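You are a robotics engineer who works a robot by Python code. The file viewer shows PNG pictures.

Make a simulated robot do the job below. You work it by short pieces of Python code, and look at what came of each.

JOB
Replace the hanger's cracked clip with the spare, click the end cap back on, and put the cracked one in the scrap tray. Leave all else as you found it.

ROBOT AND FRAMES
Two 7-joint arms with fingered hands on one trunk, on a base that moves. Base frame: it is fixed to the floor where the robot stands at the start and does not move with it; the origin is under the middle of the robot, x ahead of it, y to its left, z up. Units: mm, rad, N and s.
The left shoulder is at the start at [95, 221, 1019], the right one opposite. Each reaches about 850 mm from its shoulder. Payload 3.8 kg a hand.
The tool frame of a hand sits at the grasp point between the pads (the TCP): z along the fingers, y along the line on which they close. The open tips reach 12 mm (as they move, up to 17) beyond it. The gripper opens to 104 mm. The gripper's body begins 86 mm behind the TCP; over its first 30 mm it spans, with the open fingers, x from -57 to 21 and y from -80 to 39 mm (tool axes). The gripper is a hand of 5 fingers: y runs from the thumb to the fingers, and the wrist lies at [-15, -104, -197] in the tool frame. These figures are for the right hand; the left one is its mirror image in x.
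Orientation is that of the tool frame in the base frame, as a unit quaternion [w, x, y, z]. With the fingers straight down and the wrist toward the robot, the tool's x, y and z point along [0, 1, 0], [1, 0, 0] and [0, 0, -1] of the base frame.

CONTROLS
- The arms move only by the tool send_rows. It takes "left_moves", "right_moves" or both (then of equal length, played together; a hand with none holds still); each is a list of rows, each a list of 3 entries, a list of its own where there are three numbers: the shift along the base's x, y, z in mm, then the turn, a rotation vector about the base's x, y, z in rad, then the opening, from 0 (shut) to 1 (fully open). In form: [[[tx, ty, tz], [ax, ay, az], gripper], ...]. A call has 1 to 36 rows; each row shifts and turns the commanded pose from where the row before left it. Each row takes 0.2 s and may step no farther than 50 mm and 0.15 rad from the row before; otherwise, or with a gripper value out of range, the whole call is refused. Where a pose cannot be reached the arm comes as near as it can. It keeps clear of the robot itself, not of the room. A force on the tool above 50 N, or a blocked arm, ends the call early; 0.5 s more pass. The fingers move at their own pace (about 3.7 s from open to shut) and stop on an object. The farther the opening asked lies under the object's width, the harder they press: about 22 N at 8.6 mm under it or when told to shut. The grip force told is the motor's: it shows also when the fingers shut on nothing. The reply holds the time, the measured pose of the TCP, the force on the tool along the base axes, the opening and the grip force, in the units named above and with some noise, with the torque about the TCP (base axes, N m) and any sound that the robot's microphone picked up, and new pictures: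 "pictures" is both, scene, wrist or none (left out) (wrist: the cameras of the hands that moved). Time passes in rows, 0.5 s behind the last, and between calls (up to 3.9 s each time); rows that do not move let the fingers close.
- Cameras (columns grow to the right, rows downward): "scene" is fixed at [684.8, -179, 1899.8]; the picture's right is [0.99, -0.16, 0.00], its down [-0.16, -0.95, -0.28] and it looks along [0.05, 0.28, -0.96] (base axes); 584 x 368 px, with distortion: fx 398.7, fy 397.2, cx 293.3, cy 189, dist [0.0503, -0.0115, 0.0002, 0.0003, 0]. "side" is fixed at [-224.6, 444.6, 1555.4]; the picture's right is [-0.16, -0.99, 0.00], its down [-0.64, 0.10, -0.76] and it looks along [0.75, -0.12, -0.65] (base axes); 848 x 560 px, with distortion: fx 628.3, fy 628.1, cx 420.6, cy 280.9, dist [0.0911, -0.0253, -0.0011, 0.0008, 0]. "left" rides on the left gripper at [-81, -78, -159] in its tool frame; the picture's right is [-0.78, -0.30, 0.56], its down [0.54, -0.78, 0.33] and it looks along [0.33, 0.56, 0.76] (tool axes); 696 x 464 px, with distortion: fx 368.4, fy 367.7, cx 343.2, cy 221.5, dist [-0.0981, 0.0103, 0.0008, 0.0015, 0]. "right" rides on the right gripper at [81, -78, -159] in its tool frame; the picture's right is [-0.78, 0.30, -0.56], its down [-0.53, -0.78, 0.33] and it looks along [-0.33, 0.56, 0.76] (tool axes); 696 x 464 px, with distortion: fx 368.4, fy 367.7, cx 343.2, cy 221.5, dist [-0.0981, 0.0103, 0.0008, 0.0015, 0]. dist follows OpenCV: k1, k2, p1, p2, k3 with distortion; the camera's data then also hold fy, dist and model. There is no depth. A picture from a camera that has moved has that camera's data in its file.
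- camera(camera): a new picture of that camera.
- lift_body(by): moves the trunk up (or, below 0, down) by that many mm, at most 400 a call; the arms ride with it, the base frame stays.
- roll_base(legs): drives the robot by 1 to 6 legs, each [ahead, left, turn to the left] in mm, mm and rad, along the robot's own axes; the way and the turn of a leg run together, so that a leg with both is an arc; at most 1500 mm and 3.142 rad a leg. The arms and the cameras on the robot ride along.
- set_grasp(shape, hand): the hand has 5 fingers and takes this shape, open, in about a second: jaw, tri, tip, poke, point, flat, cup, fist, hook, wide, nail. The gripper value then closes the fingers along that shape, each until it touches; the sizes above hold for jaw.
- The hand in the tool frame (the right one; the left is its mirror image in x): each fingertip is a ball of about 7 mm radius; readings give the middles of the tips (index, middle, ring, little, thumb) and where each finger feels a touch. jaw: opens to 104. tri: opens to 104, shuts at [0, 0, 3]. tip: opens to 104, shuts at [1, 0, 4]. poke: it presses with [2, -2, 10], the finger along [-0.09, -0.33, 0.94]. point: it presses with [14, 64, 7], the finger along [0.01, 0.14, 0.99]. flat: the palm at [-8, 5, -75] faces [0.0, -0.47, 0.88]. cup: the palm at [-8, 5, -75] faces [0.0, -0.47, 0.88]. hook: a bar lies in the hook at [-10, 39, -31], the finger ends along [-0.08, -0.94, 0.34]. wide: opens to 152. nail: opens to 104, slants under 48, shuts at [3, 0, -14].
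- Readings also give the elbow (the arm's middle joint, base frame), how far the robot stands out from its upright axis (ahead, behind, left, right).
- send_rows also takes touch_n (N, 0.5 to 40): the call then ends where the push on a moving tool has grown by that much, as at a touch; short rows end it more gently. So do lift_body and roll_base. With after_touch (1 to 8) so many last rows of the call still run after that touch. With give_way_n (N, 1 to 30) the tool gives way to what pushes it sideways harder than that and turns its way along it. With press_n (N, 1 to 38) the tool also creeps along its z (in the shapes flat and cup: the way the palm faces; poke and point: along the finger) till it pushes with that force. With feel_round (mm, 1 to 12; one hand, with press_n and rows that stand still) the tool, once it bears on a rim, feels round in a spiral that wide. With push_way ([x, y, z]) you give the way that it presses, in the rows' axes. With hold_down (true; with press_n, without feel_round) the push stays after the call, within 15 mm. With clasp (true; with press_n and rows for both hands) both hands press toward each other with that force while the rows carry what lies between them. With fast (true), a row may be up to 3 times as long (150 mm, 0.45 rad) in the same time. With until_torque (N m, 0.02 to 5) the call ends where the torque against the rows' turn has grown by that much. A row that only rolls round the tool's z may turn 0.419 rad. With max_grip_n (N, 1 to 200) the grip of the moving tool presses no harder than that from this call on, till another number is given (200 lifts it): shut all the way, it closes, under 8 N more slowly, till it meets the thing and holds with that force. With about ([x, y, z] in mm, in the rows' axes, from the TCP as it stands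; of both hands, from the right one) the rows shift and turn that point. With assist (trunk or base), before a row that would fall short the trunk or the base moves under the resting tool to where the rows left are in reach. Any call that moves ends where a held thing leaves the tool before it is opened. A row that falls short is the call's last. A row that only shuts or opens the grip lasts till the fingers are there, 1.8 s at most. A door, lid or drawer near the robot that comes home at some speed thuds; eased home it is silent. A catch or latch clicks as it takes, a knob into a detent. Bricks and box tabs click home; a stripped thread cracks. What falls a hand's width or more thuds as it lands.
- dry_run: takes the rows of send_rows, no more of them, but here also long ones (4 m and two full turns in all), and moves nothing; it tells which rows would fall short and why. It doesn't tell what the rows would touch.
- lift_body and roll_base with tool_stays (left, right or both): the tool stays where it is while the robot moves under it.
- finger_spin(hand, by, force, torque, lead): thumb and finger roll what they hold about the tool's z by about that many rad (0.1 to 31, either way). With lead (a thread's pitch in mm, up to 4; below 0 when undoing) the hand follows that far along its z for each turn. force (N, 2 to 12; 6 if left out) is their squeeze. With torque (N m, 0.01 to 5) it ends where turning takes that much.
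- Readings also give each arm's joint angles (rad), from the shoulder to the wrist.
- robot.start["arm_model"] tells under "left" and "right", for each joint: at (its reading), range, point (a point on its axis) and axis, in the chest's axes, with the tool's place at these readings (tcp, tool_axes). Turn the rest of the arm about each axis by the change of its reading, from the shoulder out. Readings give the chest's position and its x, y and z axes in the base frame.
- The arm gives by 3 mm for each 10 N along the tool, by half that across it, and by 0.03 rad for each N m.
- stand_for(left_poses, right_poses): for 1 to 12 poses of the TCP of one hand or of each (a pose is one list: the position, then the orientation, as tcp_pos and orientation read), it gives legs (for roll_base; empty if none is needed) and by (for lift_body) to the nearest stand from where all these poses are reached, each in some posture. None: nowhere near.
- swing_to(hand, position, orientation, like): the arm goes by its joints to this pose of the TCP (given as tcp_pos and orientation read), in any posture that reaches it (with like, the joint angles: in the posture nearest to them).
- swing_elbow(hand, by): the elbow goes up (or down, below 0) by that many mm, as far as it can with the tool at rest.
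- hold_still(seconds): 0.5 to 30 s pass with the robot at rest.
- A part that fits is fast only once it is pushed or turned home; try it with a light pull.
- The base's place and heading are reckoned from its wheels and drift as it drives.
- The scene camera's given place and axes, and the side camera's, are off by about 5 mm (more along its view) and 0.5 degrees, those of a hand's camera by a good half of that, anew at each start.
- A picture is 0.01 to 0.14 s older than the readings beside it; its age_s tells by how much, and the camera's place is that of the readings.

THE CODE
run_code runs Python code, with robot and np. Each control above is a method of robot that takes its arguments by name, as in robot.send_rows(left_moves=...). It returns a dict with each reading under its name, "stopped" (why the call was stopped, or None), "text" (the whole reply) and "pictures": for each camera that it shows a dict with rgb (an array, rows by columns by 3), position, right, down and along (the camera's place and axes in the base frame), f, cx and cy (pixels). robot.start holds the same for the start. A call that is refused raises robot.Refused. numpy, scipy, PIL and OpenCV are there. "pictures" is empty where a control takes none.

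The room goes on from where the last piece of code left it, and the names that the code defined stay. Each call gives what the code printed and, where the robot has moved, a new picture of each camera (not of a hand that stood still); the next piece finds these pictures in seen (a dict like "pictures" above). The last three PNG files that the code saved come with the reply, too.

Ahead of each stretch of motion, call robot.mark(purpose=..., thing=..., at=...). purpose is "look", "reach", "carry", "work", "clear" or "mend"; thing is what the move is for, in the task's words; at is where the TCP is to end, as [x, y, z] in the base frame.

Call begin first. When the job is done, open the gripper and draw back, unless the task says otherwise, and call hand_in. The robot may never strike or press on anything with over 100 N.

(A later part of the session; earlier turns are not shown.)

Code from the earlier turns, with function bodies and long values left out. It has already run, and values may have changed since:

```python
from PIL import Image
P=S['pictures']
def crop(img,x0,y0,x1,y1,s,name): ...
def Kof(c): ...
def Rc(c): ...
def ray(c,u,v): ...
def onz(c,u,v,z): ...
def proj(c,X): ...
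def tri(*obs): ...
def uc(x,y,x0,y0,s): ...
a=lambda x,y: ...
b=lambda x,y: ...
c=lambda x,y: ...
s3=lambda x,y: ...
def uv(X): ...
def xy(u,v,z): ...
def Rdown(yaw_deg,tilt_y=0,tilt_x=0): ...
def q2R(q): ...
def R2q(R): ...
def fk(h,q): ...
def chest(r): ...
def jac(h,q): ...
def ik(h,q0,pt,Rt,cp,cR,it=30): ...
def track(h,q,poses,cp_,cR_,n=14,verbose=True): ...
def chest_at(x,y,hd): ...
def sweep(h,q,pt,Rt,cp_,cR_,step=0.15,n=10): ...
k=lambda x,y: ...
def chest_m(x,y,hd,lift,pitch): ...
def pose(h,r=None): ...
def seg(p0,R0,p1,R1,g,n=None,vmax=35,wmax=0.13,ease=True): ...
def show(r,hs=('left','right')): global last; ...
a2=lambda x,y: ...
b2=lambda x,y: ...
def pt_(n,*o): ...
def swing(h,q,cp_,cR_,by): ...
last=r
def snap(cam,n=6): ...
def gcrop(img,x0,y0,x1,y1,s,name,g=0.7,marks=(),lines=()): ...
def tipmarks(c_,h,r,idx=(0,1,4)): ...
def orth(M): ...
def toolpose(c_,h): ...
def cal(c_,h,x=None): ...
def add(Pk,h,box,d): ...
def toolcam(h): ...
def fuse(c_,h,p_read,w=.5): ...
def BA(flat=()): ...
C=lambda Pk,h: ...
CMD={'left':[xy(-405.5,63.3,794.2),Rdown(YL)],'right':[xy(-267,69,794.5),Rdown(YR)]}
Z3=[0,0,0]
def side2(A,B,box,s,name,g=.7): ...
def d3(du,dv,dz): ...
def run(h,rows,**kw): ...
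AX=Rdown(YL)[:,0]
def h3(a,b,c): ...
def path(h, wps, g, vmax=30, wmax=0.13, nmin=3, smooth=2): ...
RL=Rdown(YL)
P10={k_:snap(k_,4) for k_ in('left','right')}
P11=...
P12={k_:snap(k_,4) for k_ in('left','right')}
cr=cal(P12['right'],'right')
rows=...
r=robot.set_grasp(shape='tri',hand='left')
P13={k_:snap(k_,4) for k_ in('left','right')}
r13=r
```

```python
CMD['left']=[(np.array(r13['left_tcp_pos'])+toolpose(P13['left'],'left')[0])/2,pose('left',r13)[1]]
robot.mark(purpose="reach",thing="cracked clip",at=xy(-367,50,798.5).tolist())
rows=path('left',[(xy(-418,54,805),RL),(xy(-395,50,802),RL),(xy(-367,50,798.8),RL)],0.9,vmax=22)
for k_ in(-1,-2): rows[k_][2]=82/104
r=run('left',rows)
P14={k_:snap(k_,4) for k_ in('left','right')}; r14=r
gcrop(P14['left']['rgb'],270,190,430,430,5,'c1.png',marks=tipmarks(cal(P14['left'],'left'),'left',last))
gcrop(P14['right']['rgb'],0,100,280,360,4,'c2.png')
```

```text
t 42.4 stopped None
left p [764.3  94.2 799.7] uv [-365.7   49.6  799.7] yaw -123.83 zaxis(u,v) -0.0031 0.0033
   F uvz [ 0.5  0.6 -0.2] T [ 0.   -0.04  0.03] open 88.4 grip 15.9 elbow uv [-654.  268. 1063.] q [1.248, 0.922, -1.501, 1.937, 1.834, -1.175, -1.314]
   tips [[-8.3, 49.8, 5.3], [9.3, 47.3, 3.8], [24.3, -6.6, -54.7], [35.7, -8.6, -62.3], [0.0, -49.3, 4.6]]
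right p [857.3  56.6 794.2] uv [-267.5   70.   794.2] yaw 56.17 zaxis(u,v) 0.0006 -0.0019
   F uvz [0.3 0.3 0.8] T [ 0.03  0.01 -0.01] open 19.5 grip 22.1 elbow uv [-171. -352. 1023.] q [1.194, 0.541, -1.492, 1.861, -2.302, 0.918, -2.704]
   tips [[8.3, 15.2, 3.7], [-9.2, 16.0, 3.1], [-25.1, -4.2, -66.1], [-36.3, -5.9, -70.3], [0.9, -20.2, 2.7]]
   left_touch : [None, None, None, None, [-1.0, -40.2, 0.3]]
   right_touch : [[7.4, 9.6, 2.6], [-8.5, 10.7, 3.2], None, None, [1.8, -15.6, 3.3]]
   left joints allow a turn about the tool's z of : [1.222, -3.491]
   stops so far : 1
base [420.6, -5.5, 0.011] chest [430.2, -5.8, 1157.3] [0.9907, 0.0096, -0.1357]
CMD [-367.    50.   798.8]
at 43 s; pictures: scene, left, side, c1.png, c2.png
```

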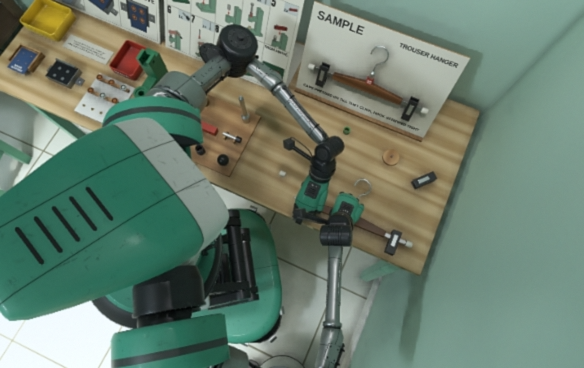

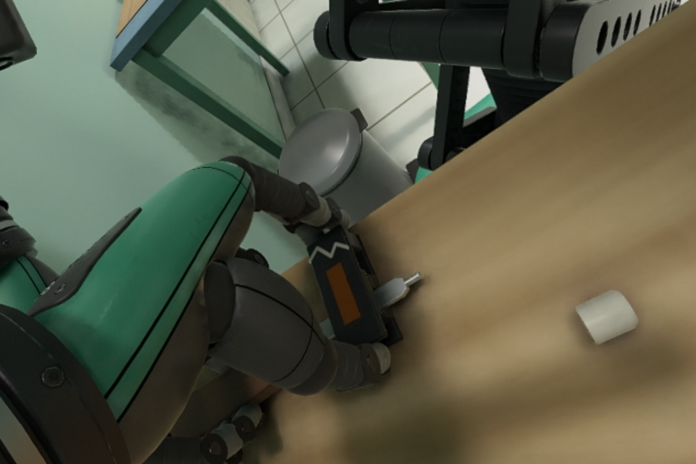

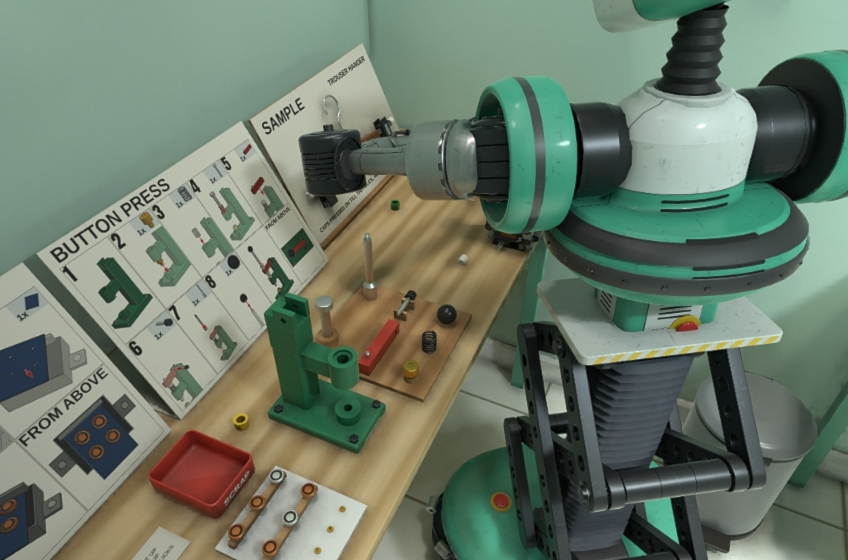

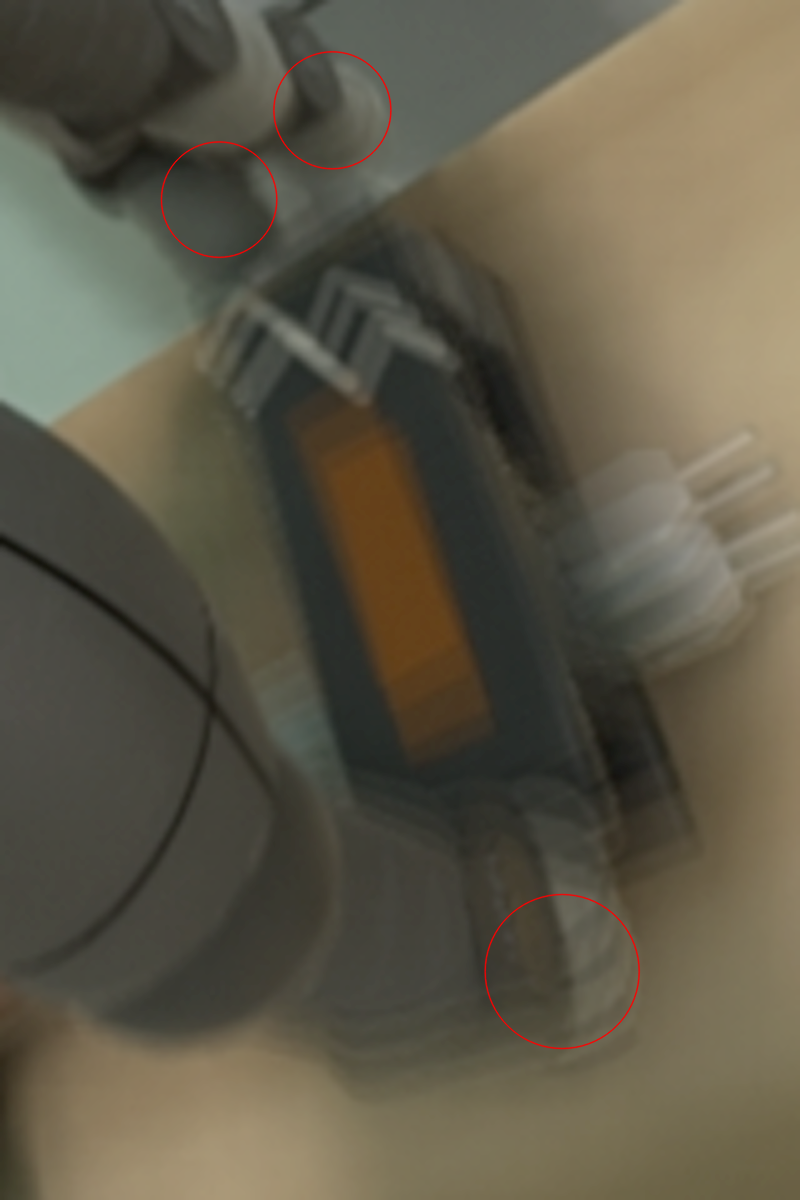

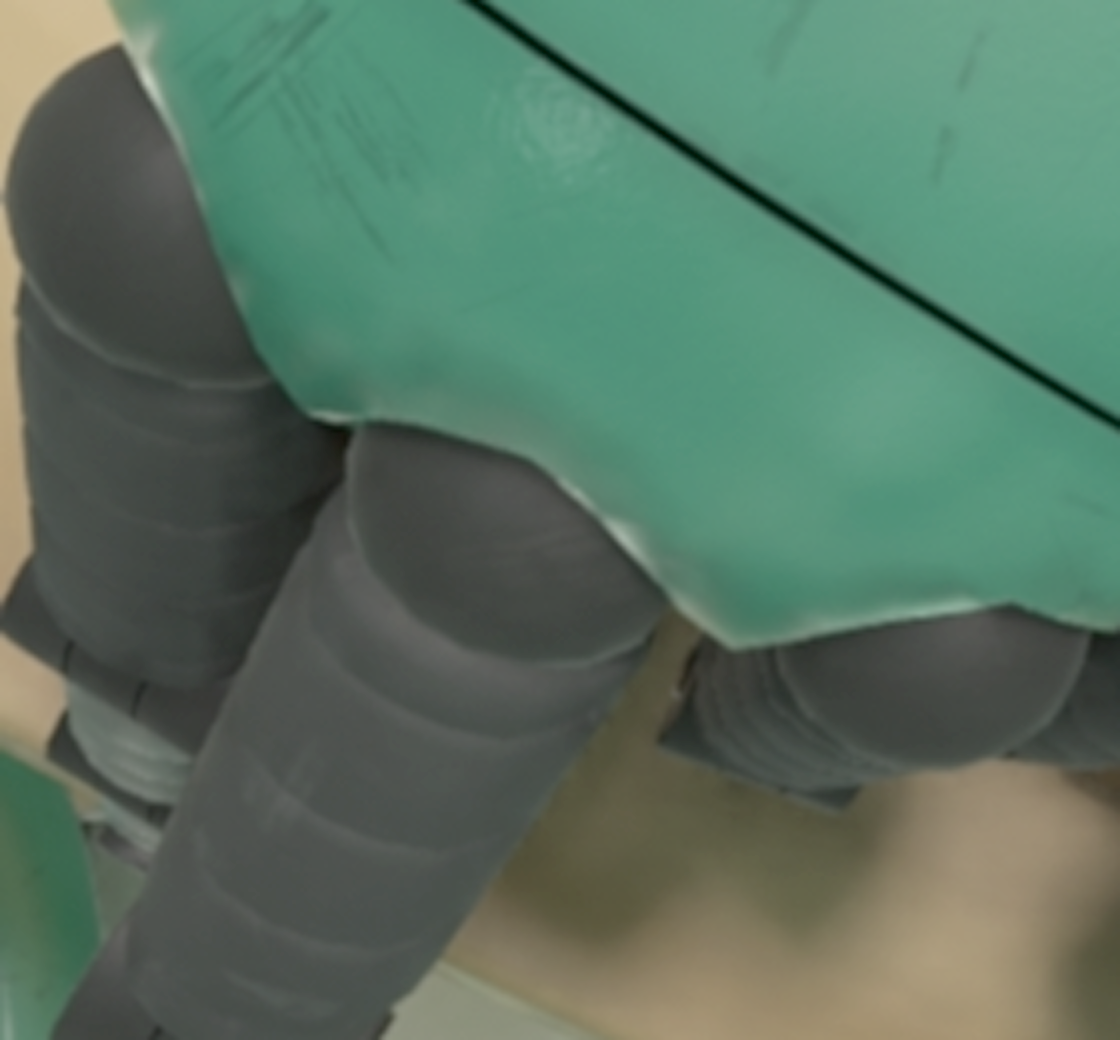

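```python
first14=r14['pictures']
r=robot.hold_still(seconds=0.6); show(r); r15=r
P15={k_:snap(k_,4) for k_ in('left','right','scene')}
cl=cal(P15['left'],'left')
def rect(u0,u1,v0,v1,z): return np.array([xy(u0,v0,z),xy(u1,v0,z),xy(u1,v1,z),xy(u0,v1,z),xy(u0,v0,z)])
gcrop(P15['left']['rgb'],270,190,450,410,5,'c1.png',marks=tipmarks(cl,'left',last),lines=[proj(cl,rect(-379.6,-354.5,16.8,84.4,800)),proj(cl,[xy(-404.4,62,790),xy(-380,62,790)])])
side2(P12['right'],P15['right'],(180,130,560,464),2,'c2.png')
side2(P['scene'],P15['scene'],(260,140,440,280),4,'c3.png')
print(first14.keys())
```

```text
t 43.4 stopped None
left p [764.2  94.3 799.7] uv [-365.8   49.7  799.7] yaw -123.83 zaxis(u,v) -0.0031 0.0033
   F uvz [ 0.4  0.1 -0.6] T [0.01 0.03 0.  ] open 81.0 grip 0.1 elbow uv [-654.  268. 1063.] q [1.248, 0.922, -1.501, 1.939, 1.834, -1.173, -1.314]
   tips [[-9.3, 48.3, 4.5], [9.1, 48.9, 3.6], [25.9, -6.9, -55.8], [37.0, -8.2, -62.1], [0.1, -50.2, 3.3]]
right p [857.4  56.5 794.1] uv [-267.3   69.9  794.1] yaw 56.17 zaxis(u,v) 0.0006 -0.0019
   F uvz [ 0.2 -0.1  0.3] T [-0.02  0.01  0.  ] open 19.6 grip 21.9 elbow uv [-170. -350. 1024.] q [1.194, 0.541, -1.492, 1.861, -2.302, 0.918, -2.704]
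   tips [[7.6, 14.8, 3.2], [-9.2, 16.0, 3.1], [-25.1, -4.2, -66.1], [-36.3, -5.9, -70.3], [-0.2, -21.3, 3.6]]
   left_mean force : [0.0, -0.16, 0.22]
   right_mean force : [0.11, -0.29, 0.0]
   right_touch : [[6.9, 10.4, 2.4], [-8.9, 11.3, 2.9], None, None, [0.2, -16.1, 3.1]]
   stops so far : 1
base [420.6, -5.5, 0.011] chest [430.2, -5.8, 1157.3] [0.9907, 0.0096, -0.1356]
dict_keys([])
at 43 s; pictures: scene, side, c1.png, c2.png, c3.png
```

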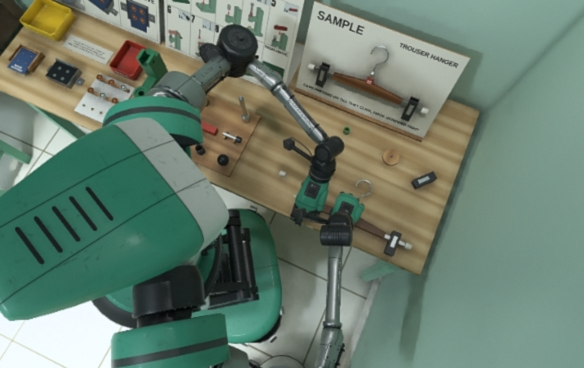

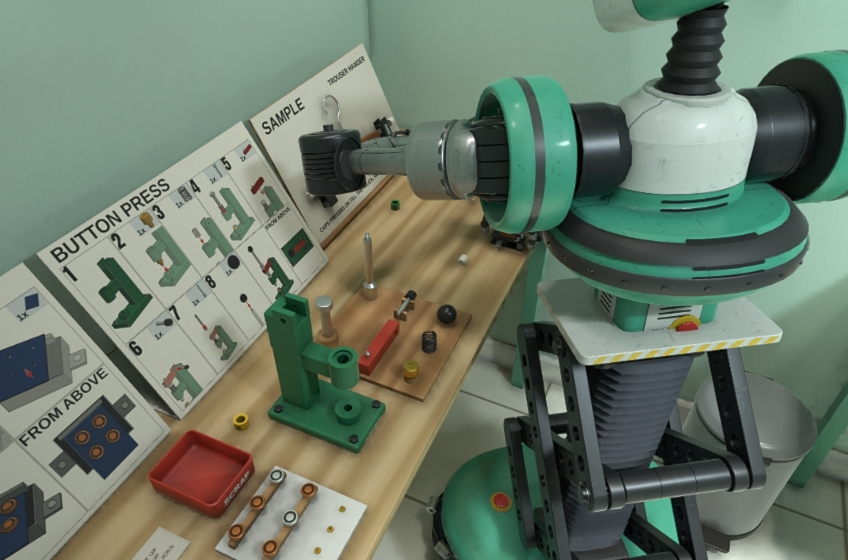

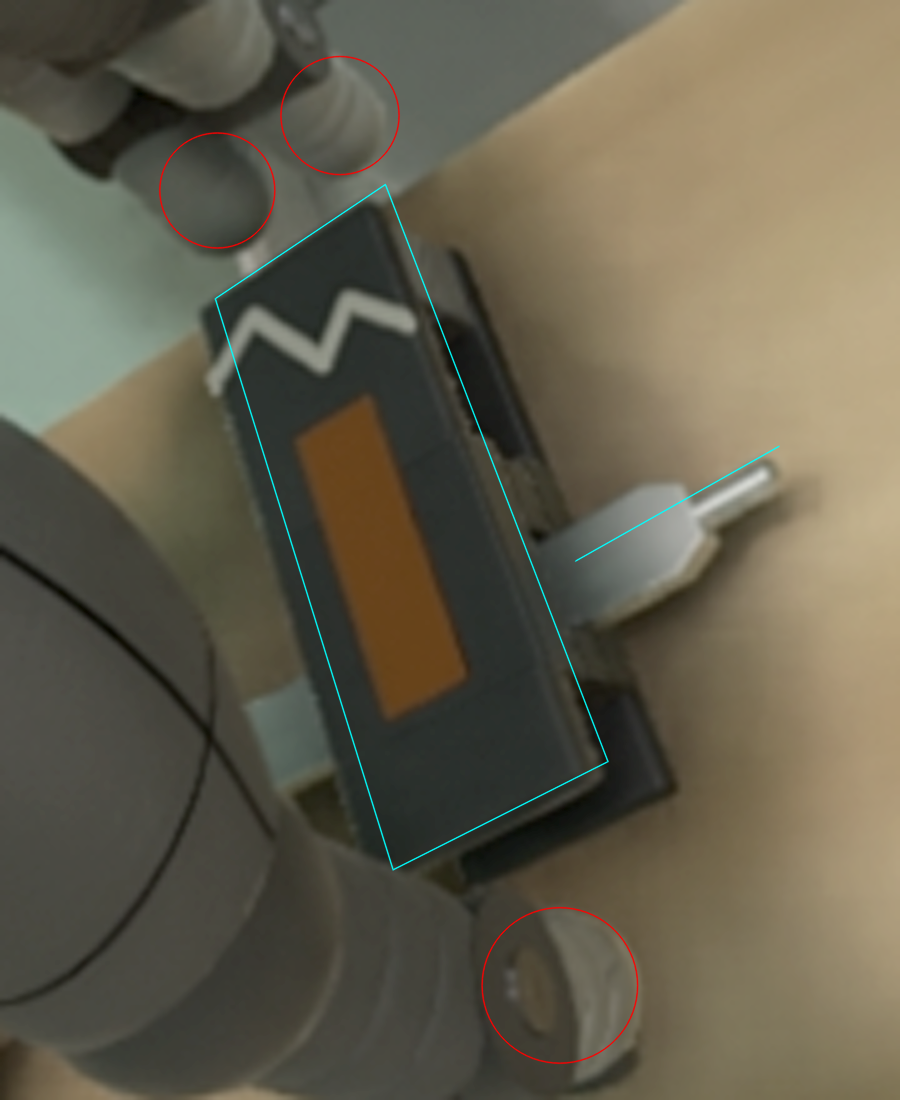

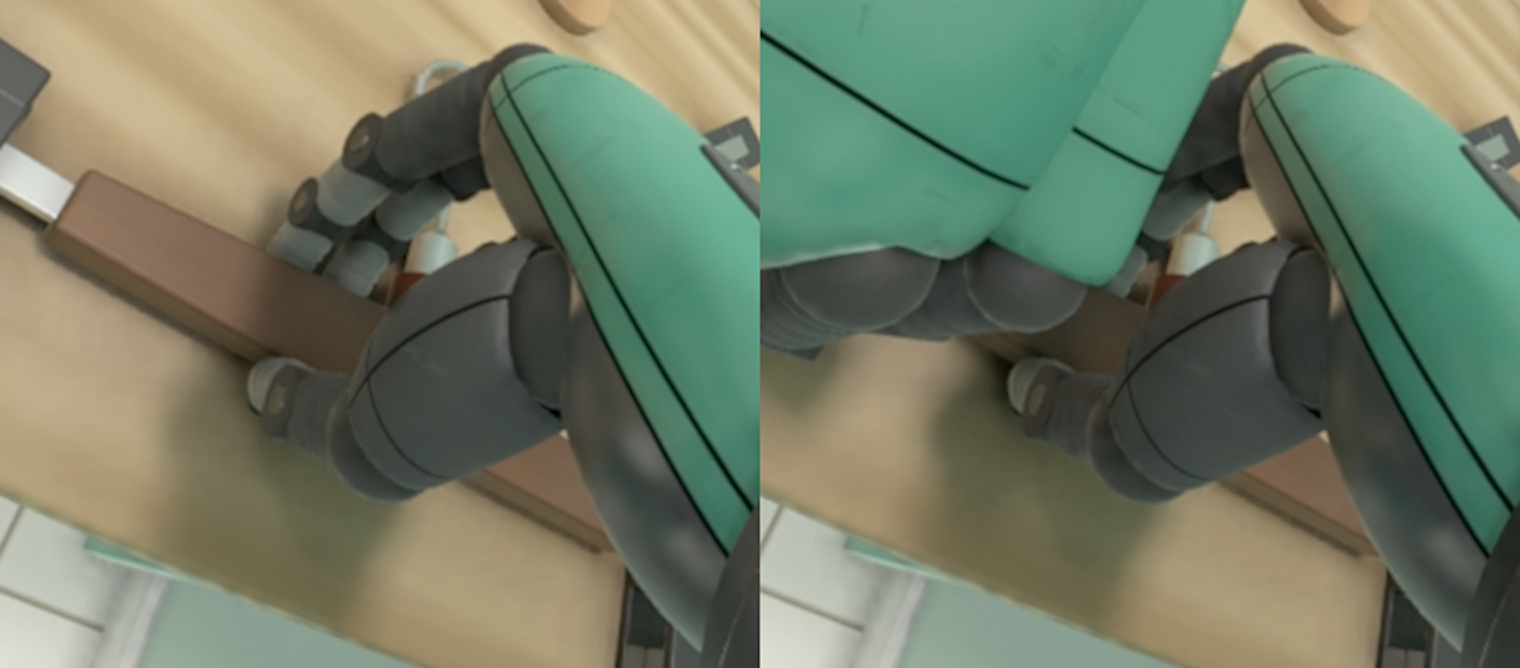

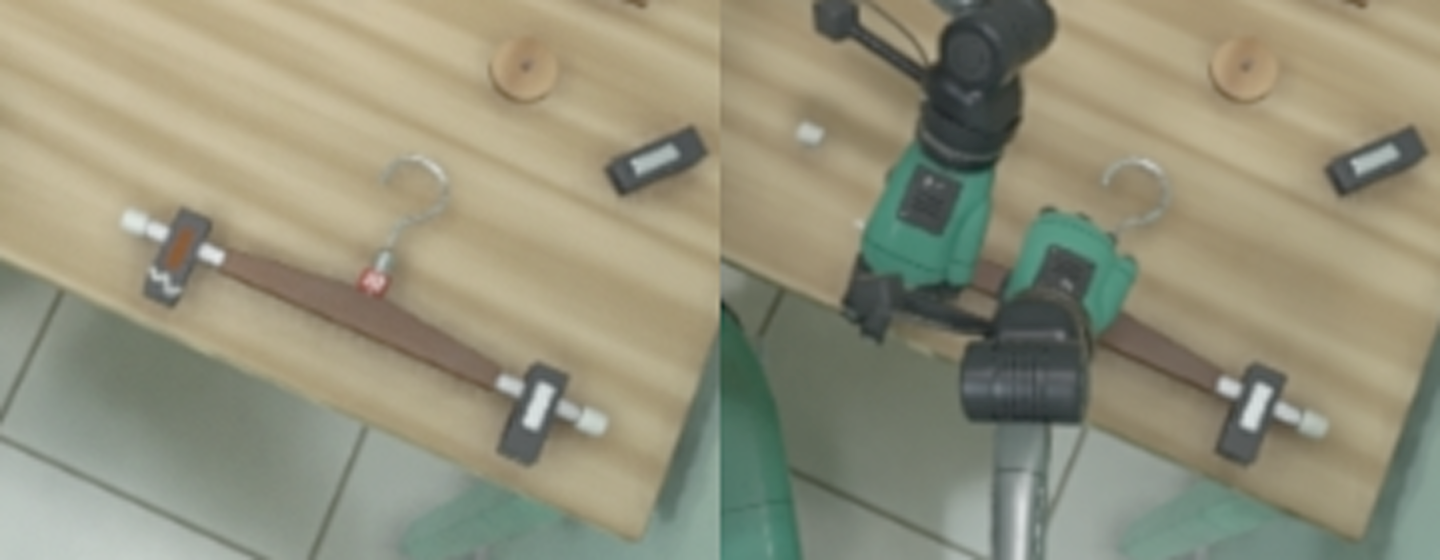

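```python
r=run('left',[[d3(0,2,-1).tolist(),Z3,82/104],[Z3,Z3,0.0],[Z3,Z3,0.0],[Z3,Z3,0.0],[Z3,Z3,0.0]],max_grip_n=12); r16=r
P16={k_:snap(k_,4) for k_ in('left',)}
side2(P15['left'],P16['left'],(280,190,440,410),5,'c1.png')
```

```text
t 45.4 stopped None
left p [764.6  97.1 799.1] uv [-367.1   52.2  799.1] yaw -123.83 zaxis(u,v) -0.0031 0.0033
   F uvz [ 0.2 -0.9 -0.3] T [0.01 0.02 0.  ] open 60.5 grip 11.8 elbow uv [-652.  264. 1066.] q [1.244, 0.927, -1.501, 1.934, 1.836, -1.175, -1.325]
   tips [[-9.2, 38.3, 3.2], [9.1, 37.8, 3.5], [25.4, -6.2, -63.2], [35.9, -8.2, -67.6], [0.2, -38.1, 2.7]]
right p [857.4  56.6 794.5] uv [-267.4   70.   794.5] yaw 56.17 zaxis(u,v) 0.0006 -0.0019
   F uvz [0.6 0.2 1.2] T [-0.01 -0.03  0.01] open 18.4 grip 21.9 elbow uv [-170. -350. 1024.] q [1.194, 0.541, -1.491, 1.861, -2.302, 0.918, -2.704]
   tips [[9.6, 14.0, 3.8], [-10.4, 15.8, 2.8], [-25.1, -4.2, -66.1], [-36.3, -5.9, -70.3], [-0.2, -21.3, 3.6]]
   left_mean force : [-0.02, -0.09, -0.15]
   left_touch : [[-9.3, 32.7, 3.6], [8.7, 33.1, 3.6], None, None, [-0.1, -34.1, 0.3]]
   right_mean force : [0.17, 0.09, 0.72]
   right_touch : [[8.6, 9.9, 4.2], [-10.3, 11.5, 3.2], None, None, [-0.5, -16.1, 2.8]]
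   left joints allow a turn about the tool's z of : [1.222, -3.491]
   stops so far : 1
base [420.6, -5.5, 0.011] chest [430.2, -5.8, 1157.3] [0.9907, 0.0096, -0.1356]
CMD [-367.    52.   797.8]
at 45 s; pictures: scene, left, side, c1.png
```

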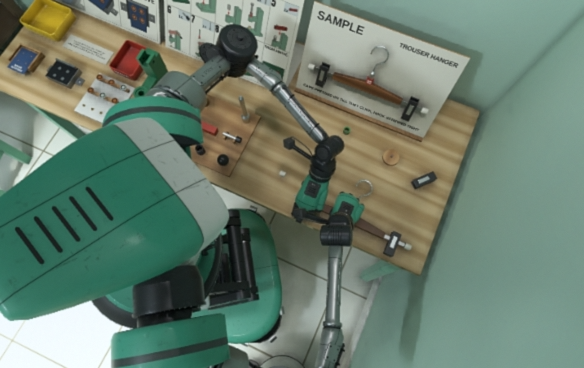

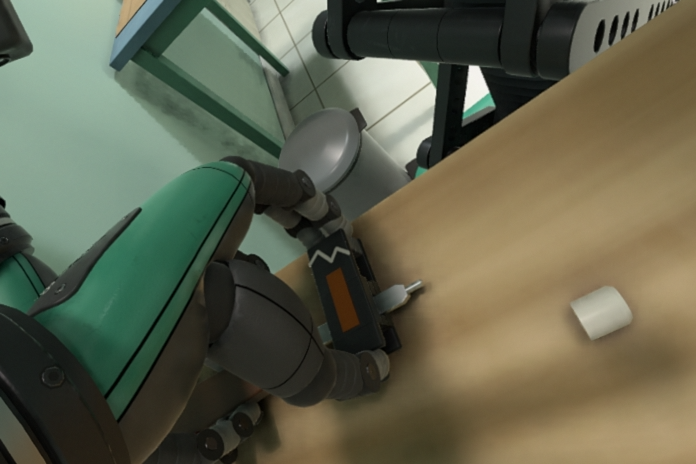

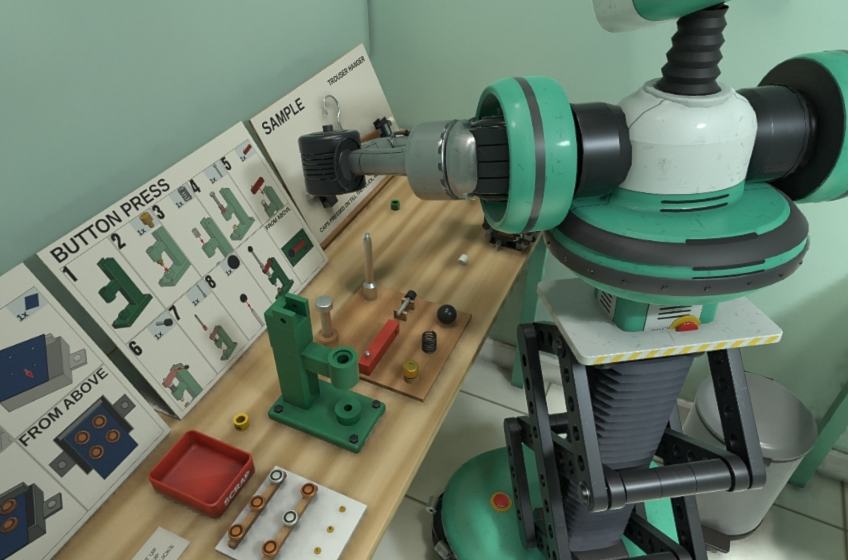

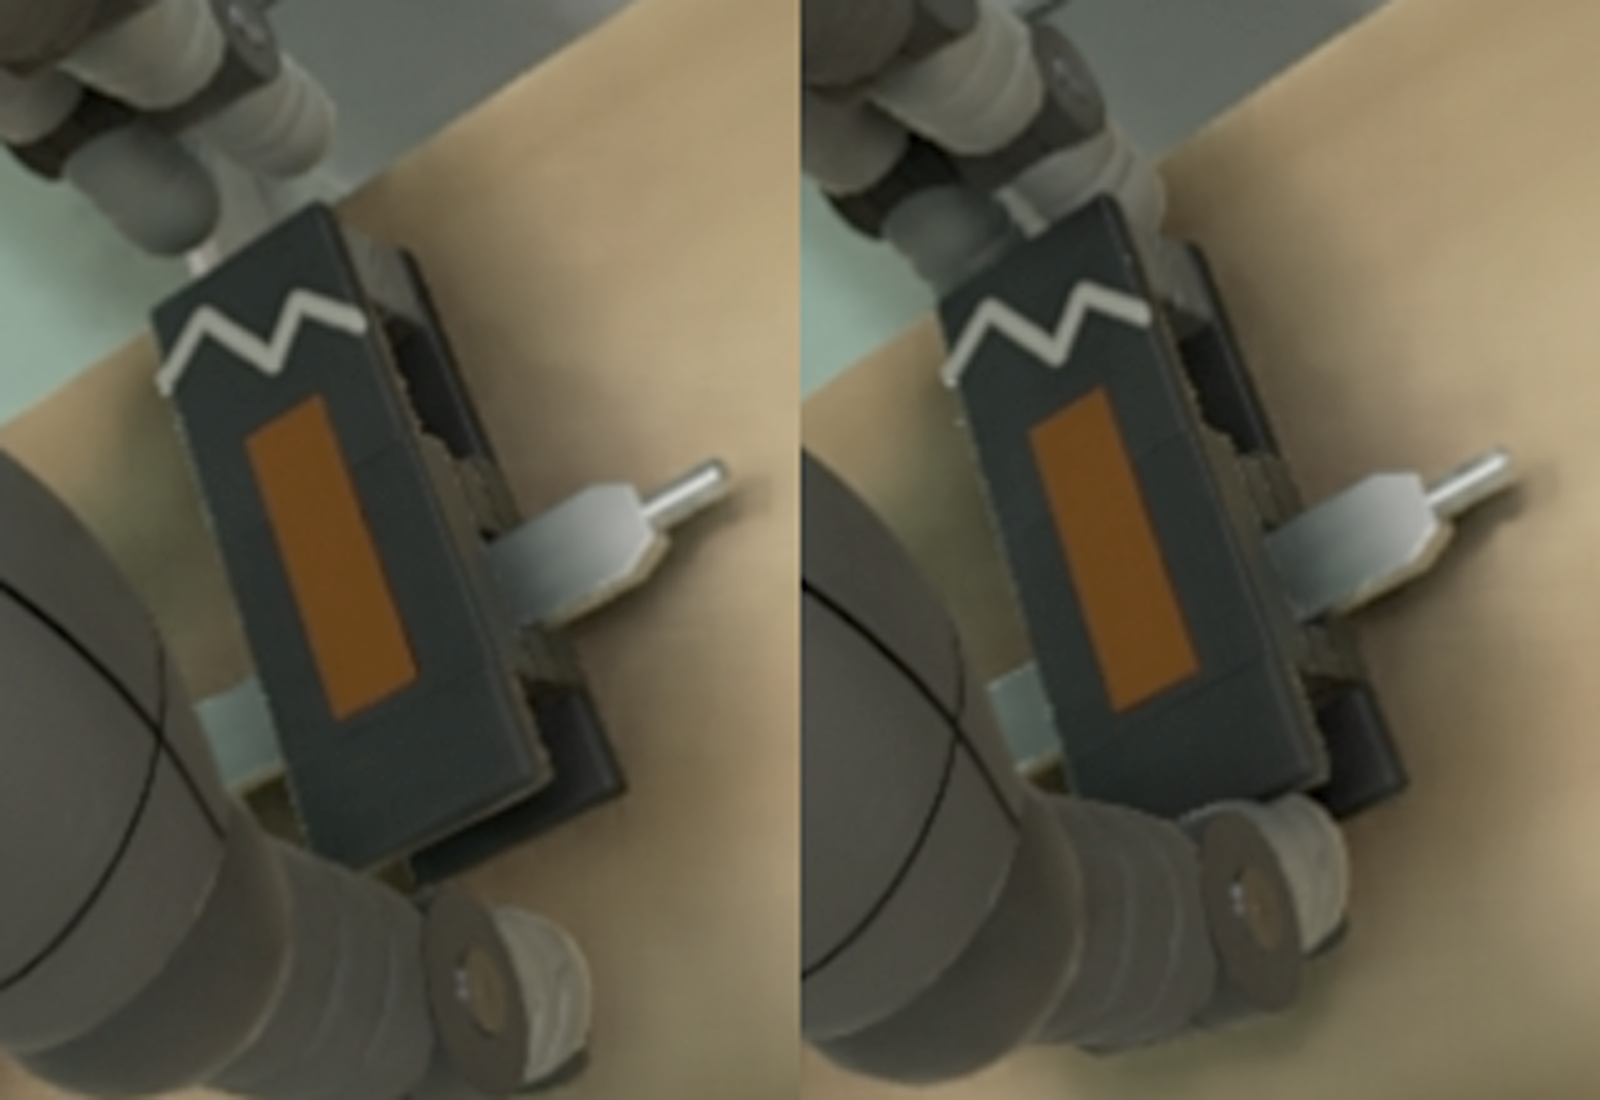

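```python
robot.mark(purpose="work",thing="cracked clip",at=(CMD['left'][0]-58*AX).tolist())
r=run('left',[[h3(-2,0,.4),Z3,0.0]]+[[h3(-56/12,0,0),Z3,0.0]]*12,touch_n=8); r17=r
P17={k_:snap(k_,4) for k_ in('left','right')}
side2(P16['left'],P17['left'],(280,190,440,410),5,'c1.png')
side2(P12['right'],P17['right'],(20,100,420,380),2,'c2.png')
```

```text
t 48.4 stopped None
left p [714.7 129.2 799.8] uv [-426.4   51.2  799.8] yaw -123.97 zaxis(u,v) -0.0056 0.0046
   F uvz [ 0.2  0.6 -0.6] T [ 0.01 -0.01 -0.01] open 59.8 grip 12.1 elbow uv [-708.  271. 1077.] q [1.192, 1.115, -1.504, 2.129, 1.803, -1.136, -1.332]
   tips [[-8.8, 36.7, 4.4], [9.1, 37.8, 3.5], [25.0, -4.2, -66.8], [36.9, -4.8, -70.8], [-0.1, -39.5, 2.1]]
right p [857.2  56.6 794. ] uv [-267.5   69.9  794. ] yaw 56.17 zaxis(u,v) 0.0006 -0.0019
   F uvz [ 0.8 -0.9 -0.2] T [0.04 0.   0.04] open 18.8 grip 22.6 elbow uv [-170. -350. 1024.] q [1.194, 0.541, -1.492, 1.861, -2.302, 0.916, -2.704]
   tips [[8.4, 14.1, 4.3], [-10.4, 15.8, 2.8], [-25.1, -4.2, -66.1], [-36.3, -5.9, -70.3], [-0.2, -21.3, 3.6]]
   left_touch : [[-9.1, 32.8, 1.8], [8.8, 32.4, 2.7], None, None, [0.2, -33.3, -1.3]]
   right_touch : [[8.6, 9.8, 4.1], [-10.2, 11.0, 2.8], None, None, [-0.4, -15.9, 2.4]]
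   left joints allow a turn about the tool's z of : [2.618, -1.222]
   stops so far : 1
base [420.6, -5.5, 0.011] chest [430.0, -5.7, 1157.3] [0.9907, 0.0095, -0.1355]
CMD [-425.    52.3  798.2]
at 48 s; pictures: scene, left, side, c1.png, c2.png
```

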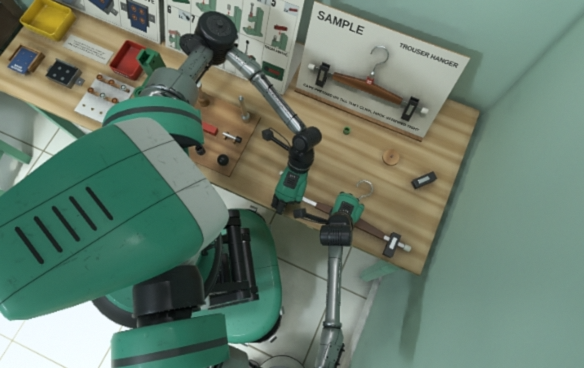

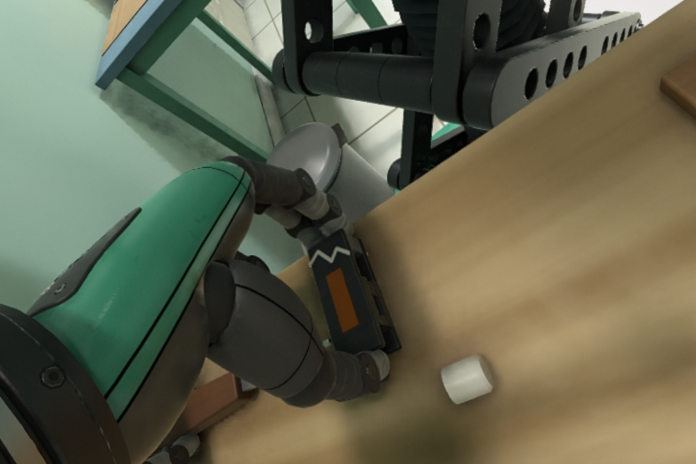

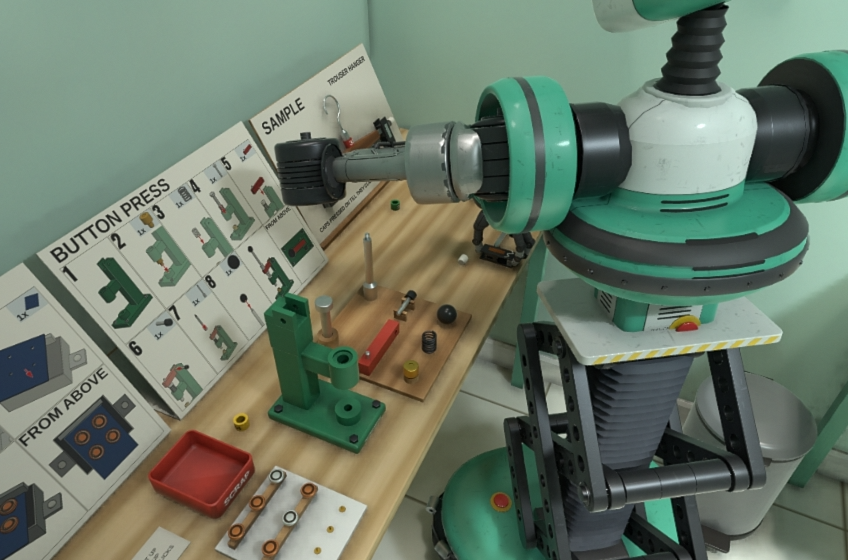

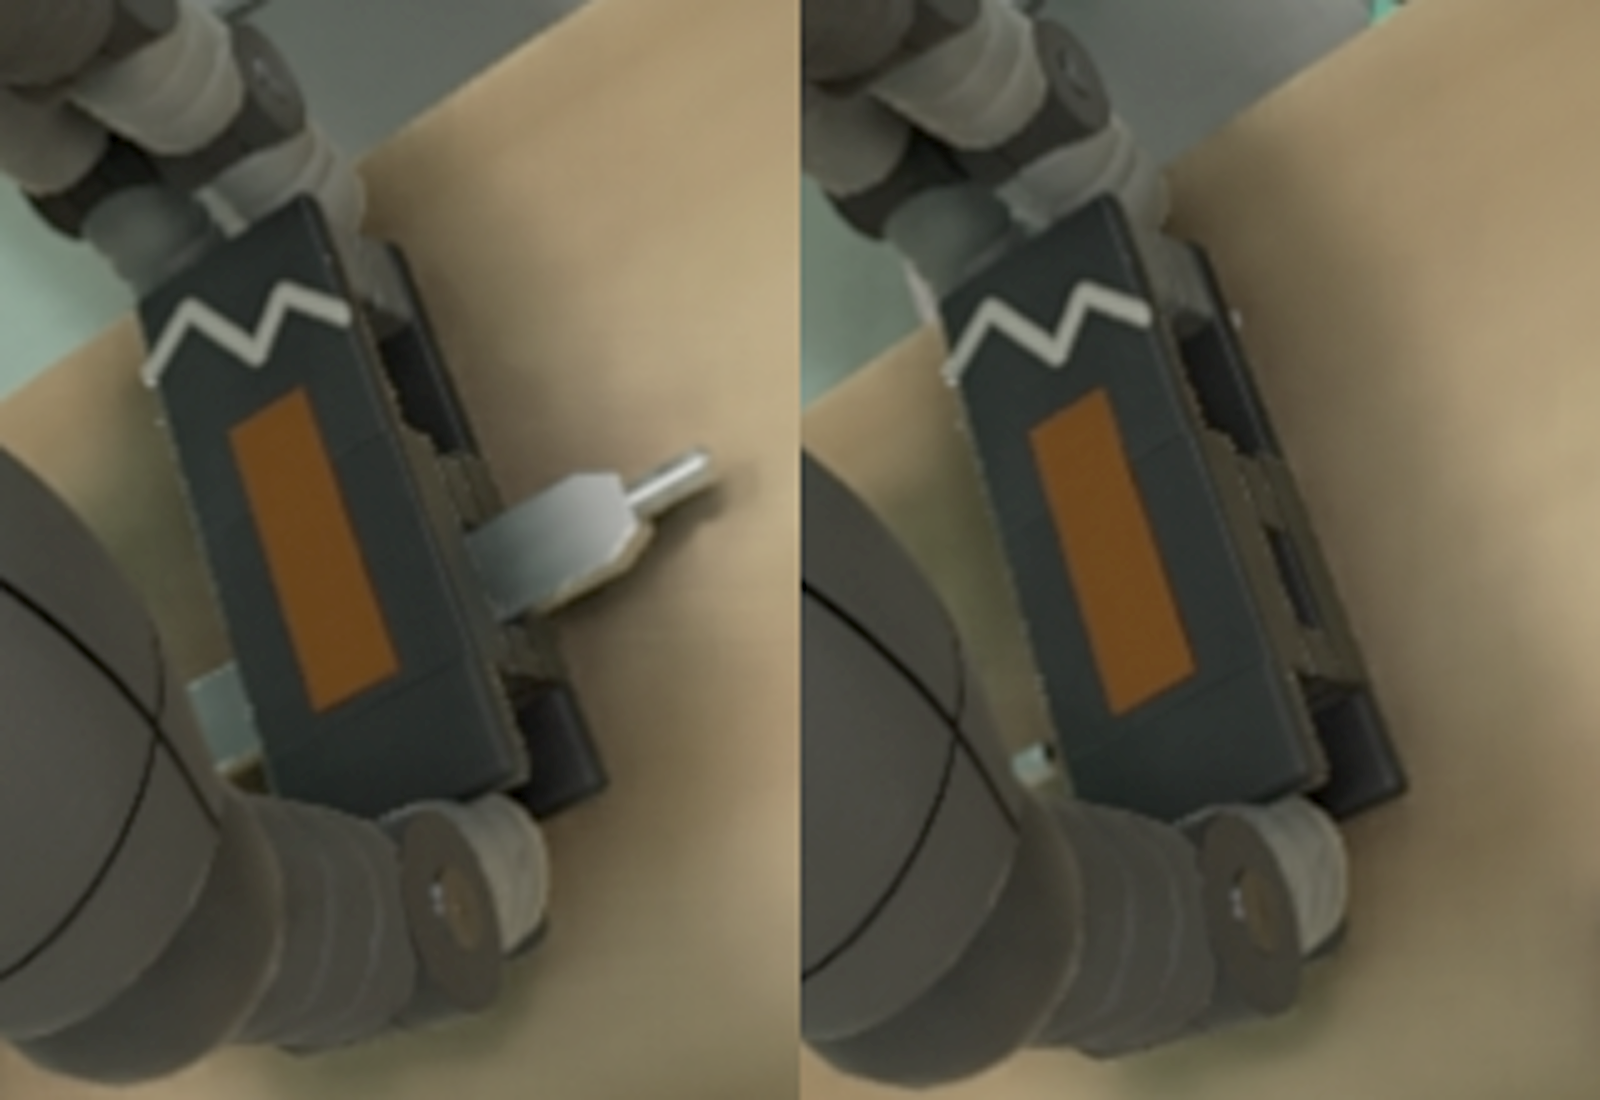

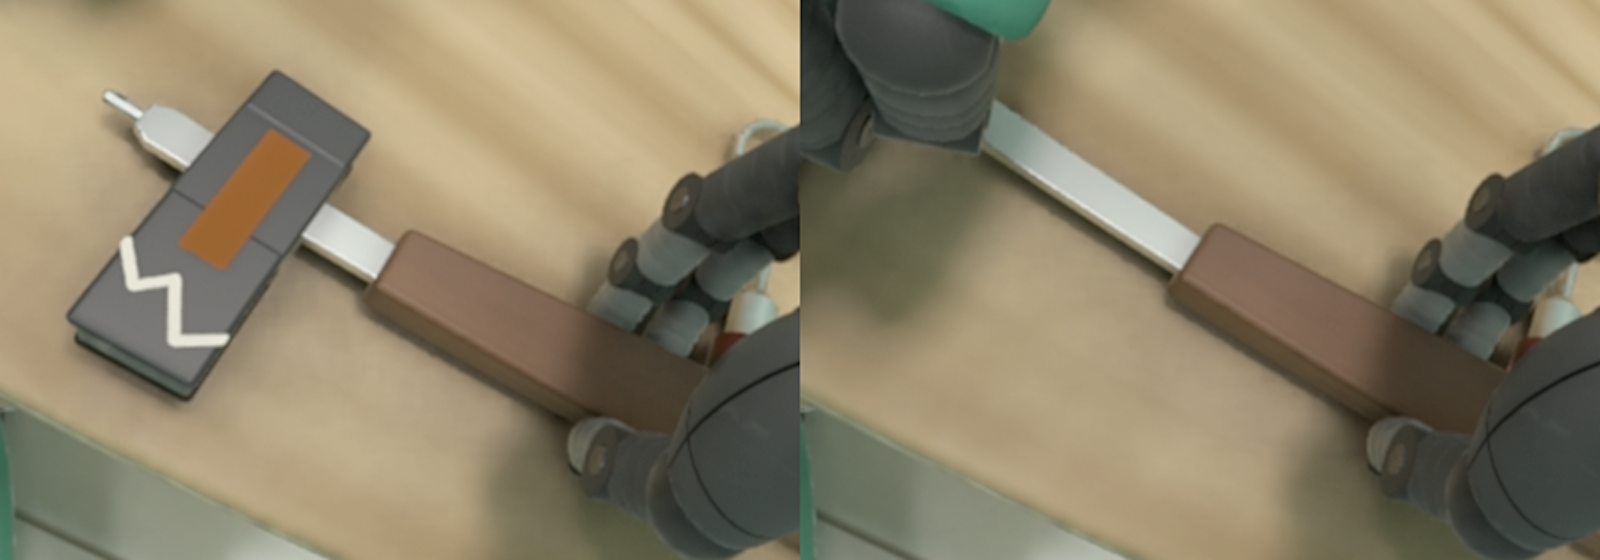

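```python
CLIP_OFF=CMD['left'][0].copy(); RC=Rdown(-70)
robot.mark(purpose="carry",thing="cracked clip",at=xy(-380,205,798).tolist())
rows=path('left',[(xy(-428,56,820),RL),(xy(-420,110,835),Rdown(-108)),(xy(-384,196,822),Rdown(-73)),(xy(-380,205,802),RC)],0.0,vmax=25)
print(robot.dry_run(left_moves=rows)['text'].split('\n')[0])
r=run('left',rows)
if not r['stopped']:
    r=run('left',[[[0,0,-1],Z3,0.0]]*6,touch_n=2); r18=r
P18={k_:snap(k_,4) for k_ in('left','right')}
gcrop(P18['right']['rgb'],60,120,240,270,7,'c1.png')
```

```text
every row is in reach
t 50.9 stopped None
left p [840.4 229.1 803.3] uv [-377.2  204.1  803.3] yaw -70.19 zaxis(u,v) -0.0014 -0.0014
   F uvz [ 0.3 -0.1 -0.4] T [-0.02  0.01  0.  ] open 59.8 grip 12.4 elbow uv [-759.  262. 1108.] q [1.225, 1.33, -1.482, 1.943, 1.82, -0.77, -0.864]
   tips [[-8.8, 36.7, 4.4], [9.1, 37.8, 3.5], [25.0, -4.2, -66.8], [36.9, -4.8, -70.8], [-0.1, -39.5, 2.1]]
right p [857.3  56.6 794.3] uv [-267.5   70.   794.3] yaw 56.17 zaxis(u,v) 0.0006 -0.0019
   F uvz [ 0.4 -0.8 -1. ] T [-0.01  0.   -0.01] open 18.7 grip 21.9 elbow uv [-169. -349. 1022.] q [1.196, 0.543, -1.491, 1.862, -2.302, 0.92, -2.702]
   tips [[8.4, 14.1, 4.3], [-9.0, 15.1, 3.2], [-25.1, -4.2, -66.1], [-36.3, -5.9, -70.3], [0.0, -19.9, 2.2]]
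   left_touch : [[-8.3, 33.2, 1.7], [8.7, 32.9, 3.0], None, None, [0.1, -34.3, -0.9]]
   right_touch : [[7.8, 9.6, 4.2], [-9.9, 11.5, 3.1], None, None, [-0.2, -16.0, 3.1]]
   left joints allow a turn about the tool's z of : [2.793, -3.142]
   stops so far : 1
base [420.6, -5.5, 0.011] chest [430.5, -5.8, 1156.6] [0.9906, 0.0095, -0.1365]
CMD [-380.  205.  802.]
t 52.9 stopped stopped in row 6 (left hand): the force on the tool changed by as much as was asked; the commanded pose now lies on the row's line, as far along as the tool got
left p [837.3 230.5 797.5] uv [-380.6  203.5  797.5] yaw -69.85 zaxis(u,v) -0.0014 -0.0014
   F uvz [-0.6  0.3 -0.7] T [ 0.01 -0.    0.  ] open 59.4 grip 12.5 elbow uv [-763.  265. 1109.] q [1.211, 1.332, -1.484, 1.941, 1.815, -0.754, -0.864]
   tips [[-8.8, 36.7, 4.4], [9.1, 36.7, 3.7], [25.0, -4.2, -66.8], [36.9, -4.8, -70.8], [-0.8, -36.6, 3.0]]
right p [857.3  56.6 794.2] uv [-267.5   70.   794.2] yaw 56.17 zaxis(u,v) 0.0006 -0.0019
   F uvz [ 0.4 -0.8 -0.2] T [0.02 0.02 0.  ] open 18.6 grip 21.9 elbow uv [-169. -349. 1022.] q [1.194, 0.543, -1.491, 1.862, -2.302, 0.92, -2.702]
   tips [[8.4, 14.1, 4.3], [-9.0, 15.1, 3.2], [-25.1, -4.2, -66.1], [-36.3, -5.9, -70.3], [0.0, -19.9, 2.2]]
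   left_touch : [[-9.9, 32.9, 2.0], [7.5, 32.9, 2.3], None, None, [-0.4, -34.2, -2.4]]
   right_touch : [[7.7, 9.9, 4.2], [-9.8, 11.9, 2.7], None, None, [-1.0, -15.6, 3.1]]
   left joints allow a turn about the tool's z of : [2.793, -3.142]
   stops so far : 1
   stopped in row 6 (left hand) : the force on the tool changed by as much as was asked; the commanded pose now lies on the row's line, as far along as the tool got
base [420.6, -5.5, 0.011] chest [430.4, -5.8, 1156.6] [0.9906, 0.0095, -0.1364]
CMD [-380.6  203.5  797.5]
at 53 s; pictures: scene, left, side, c1.png
```

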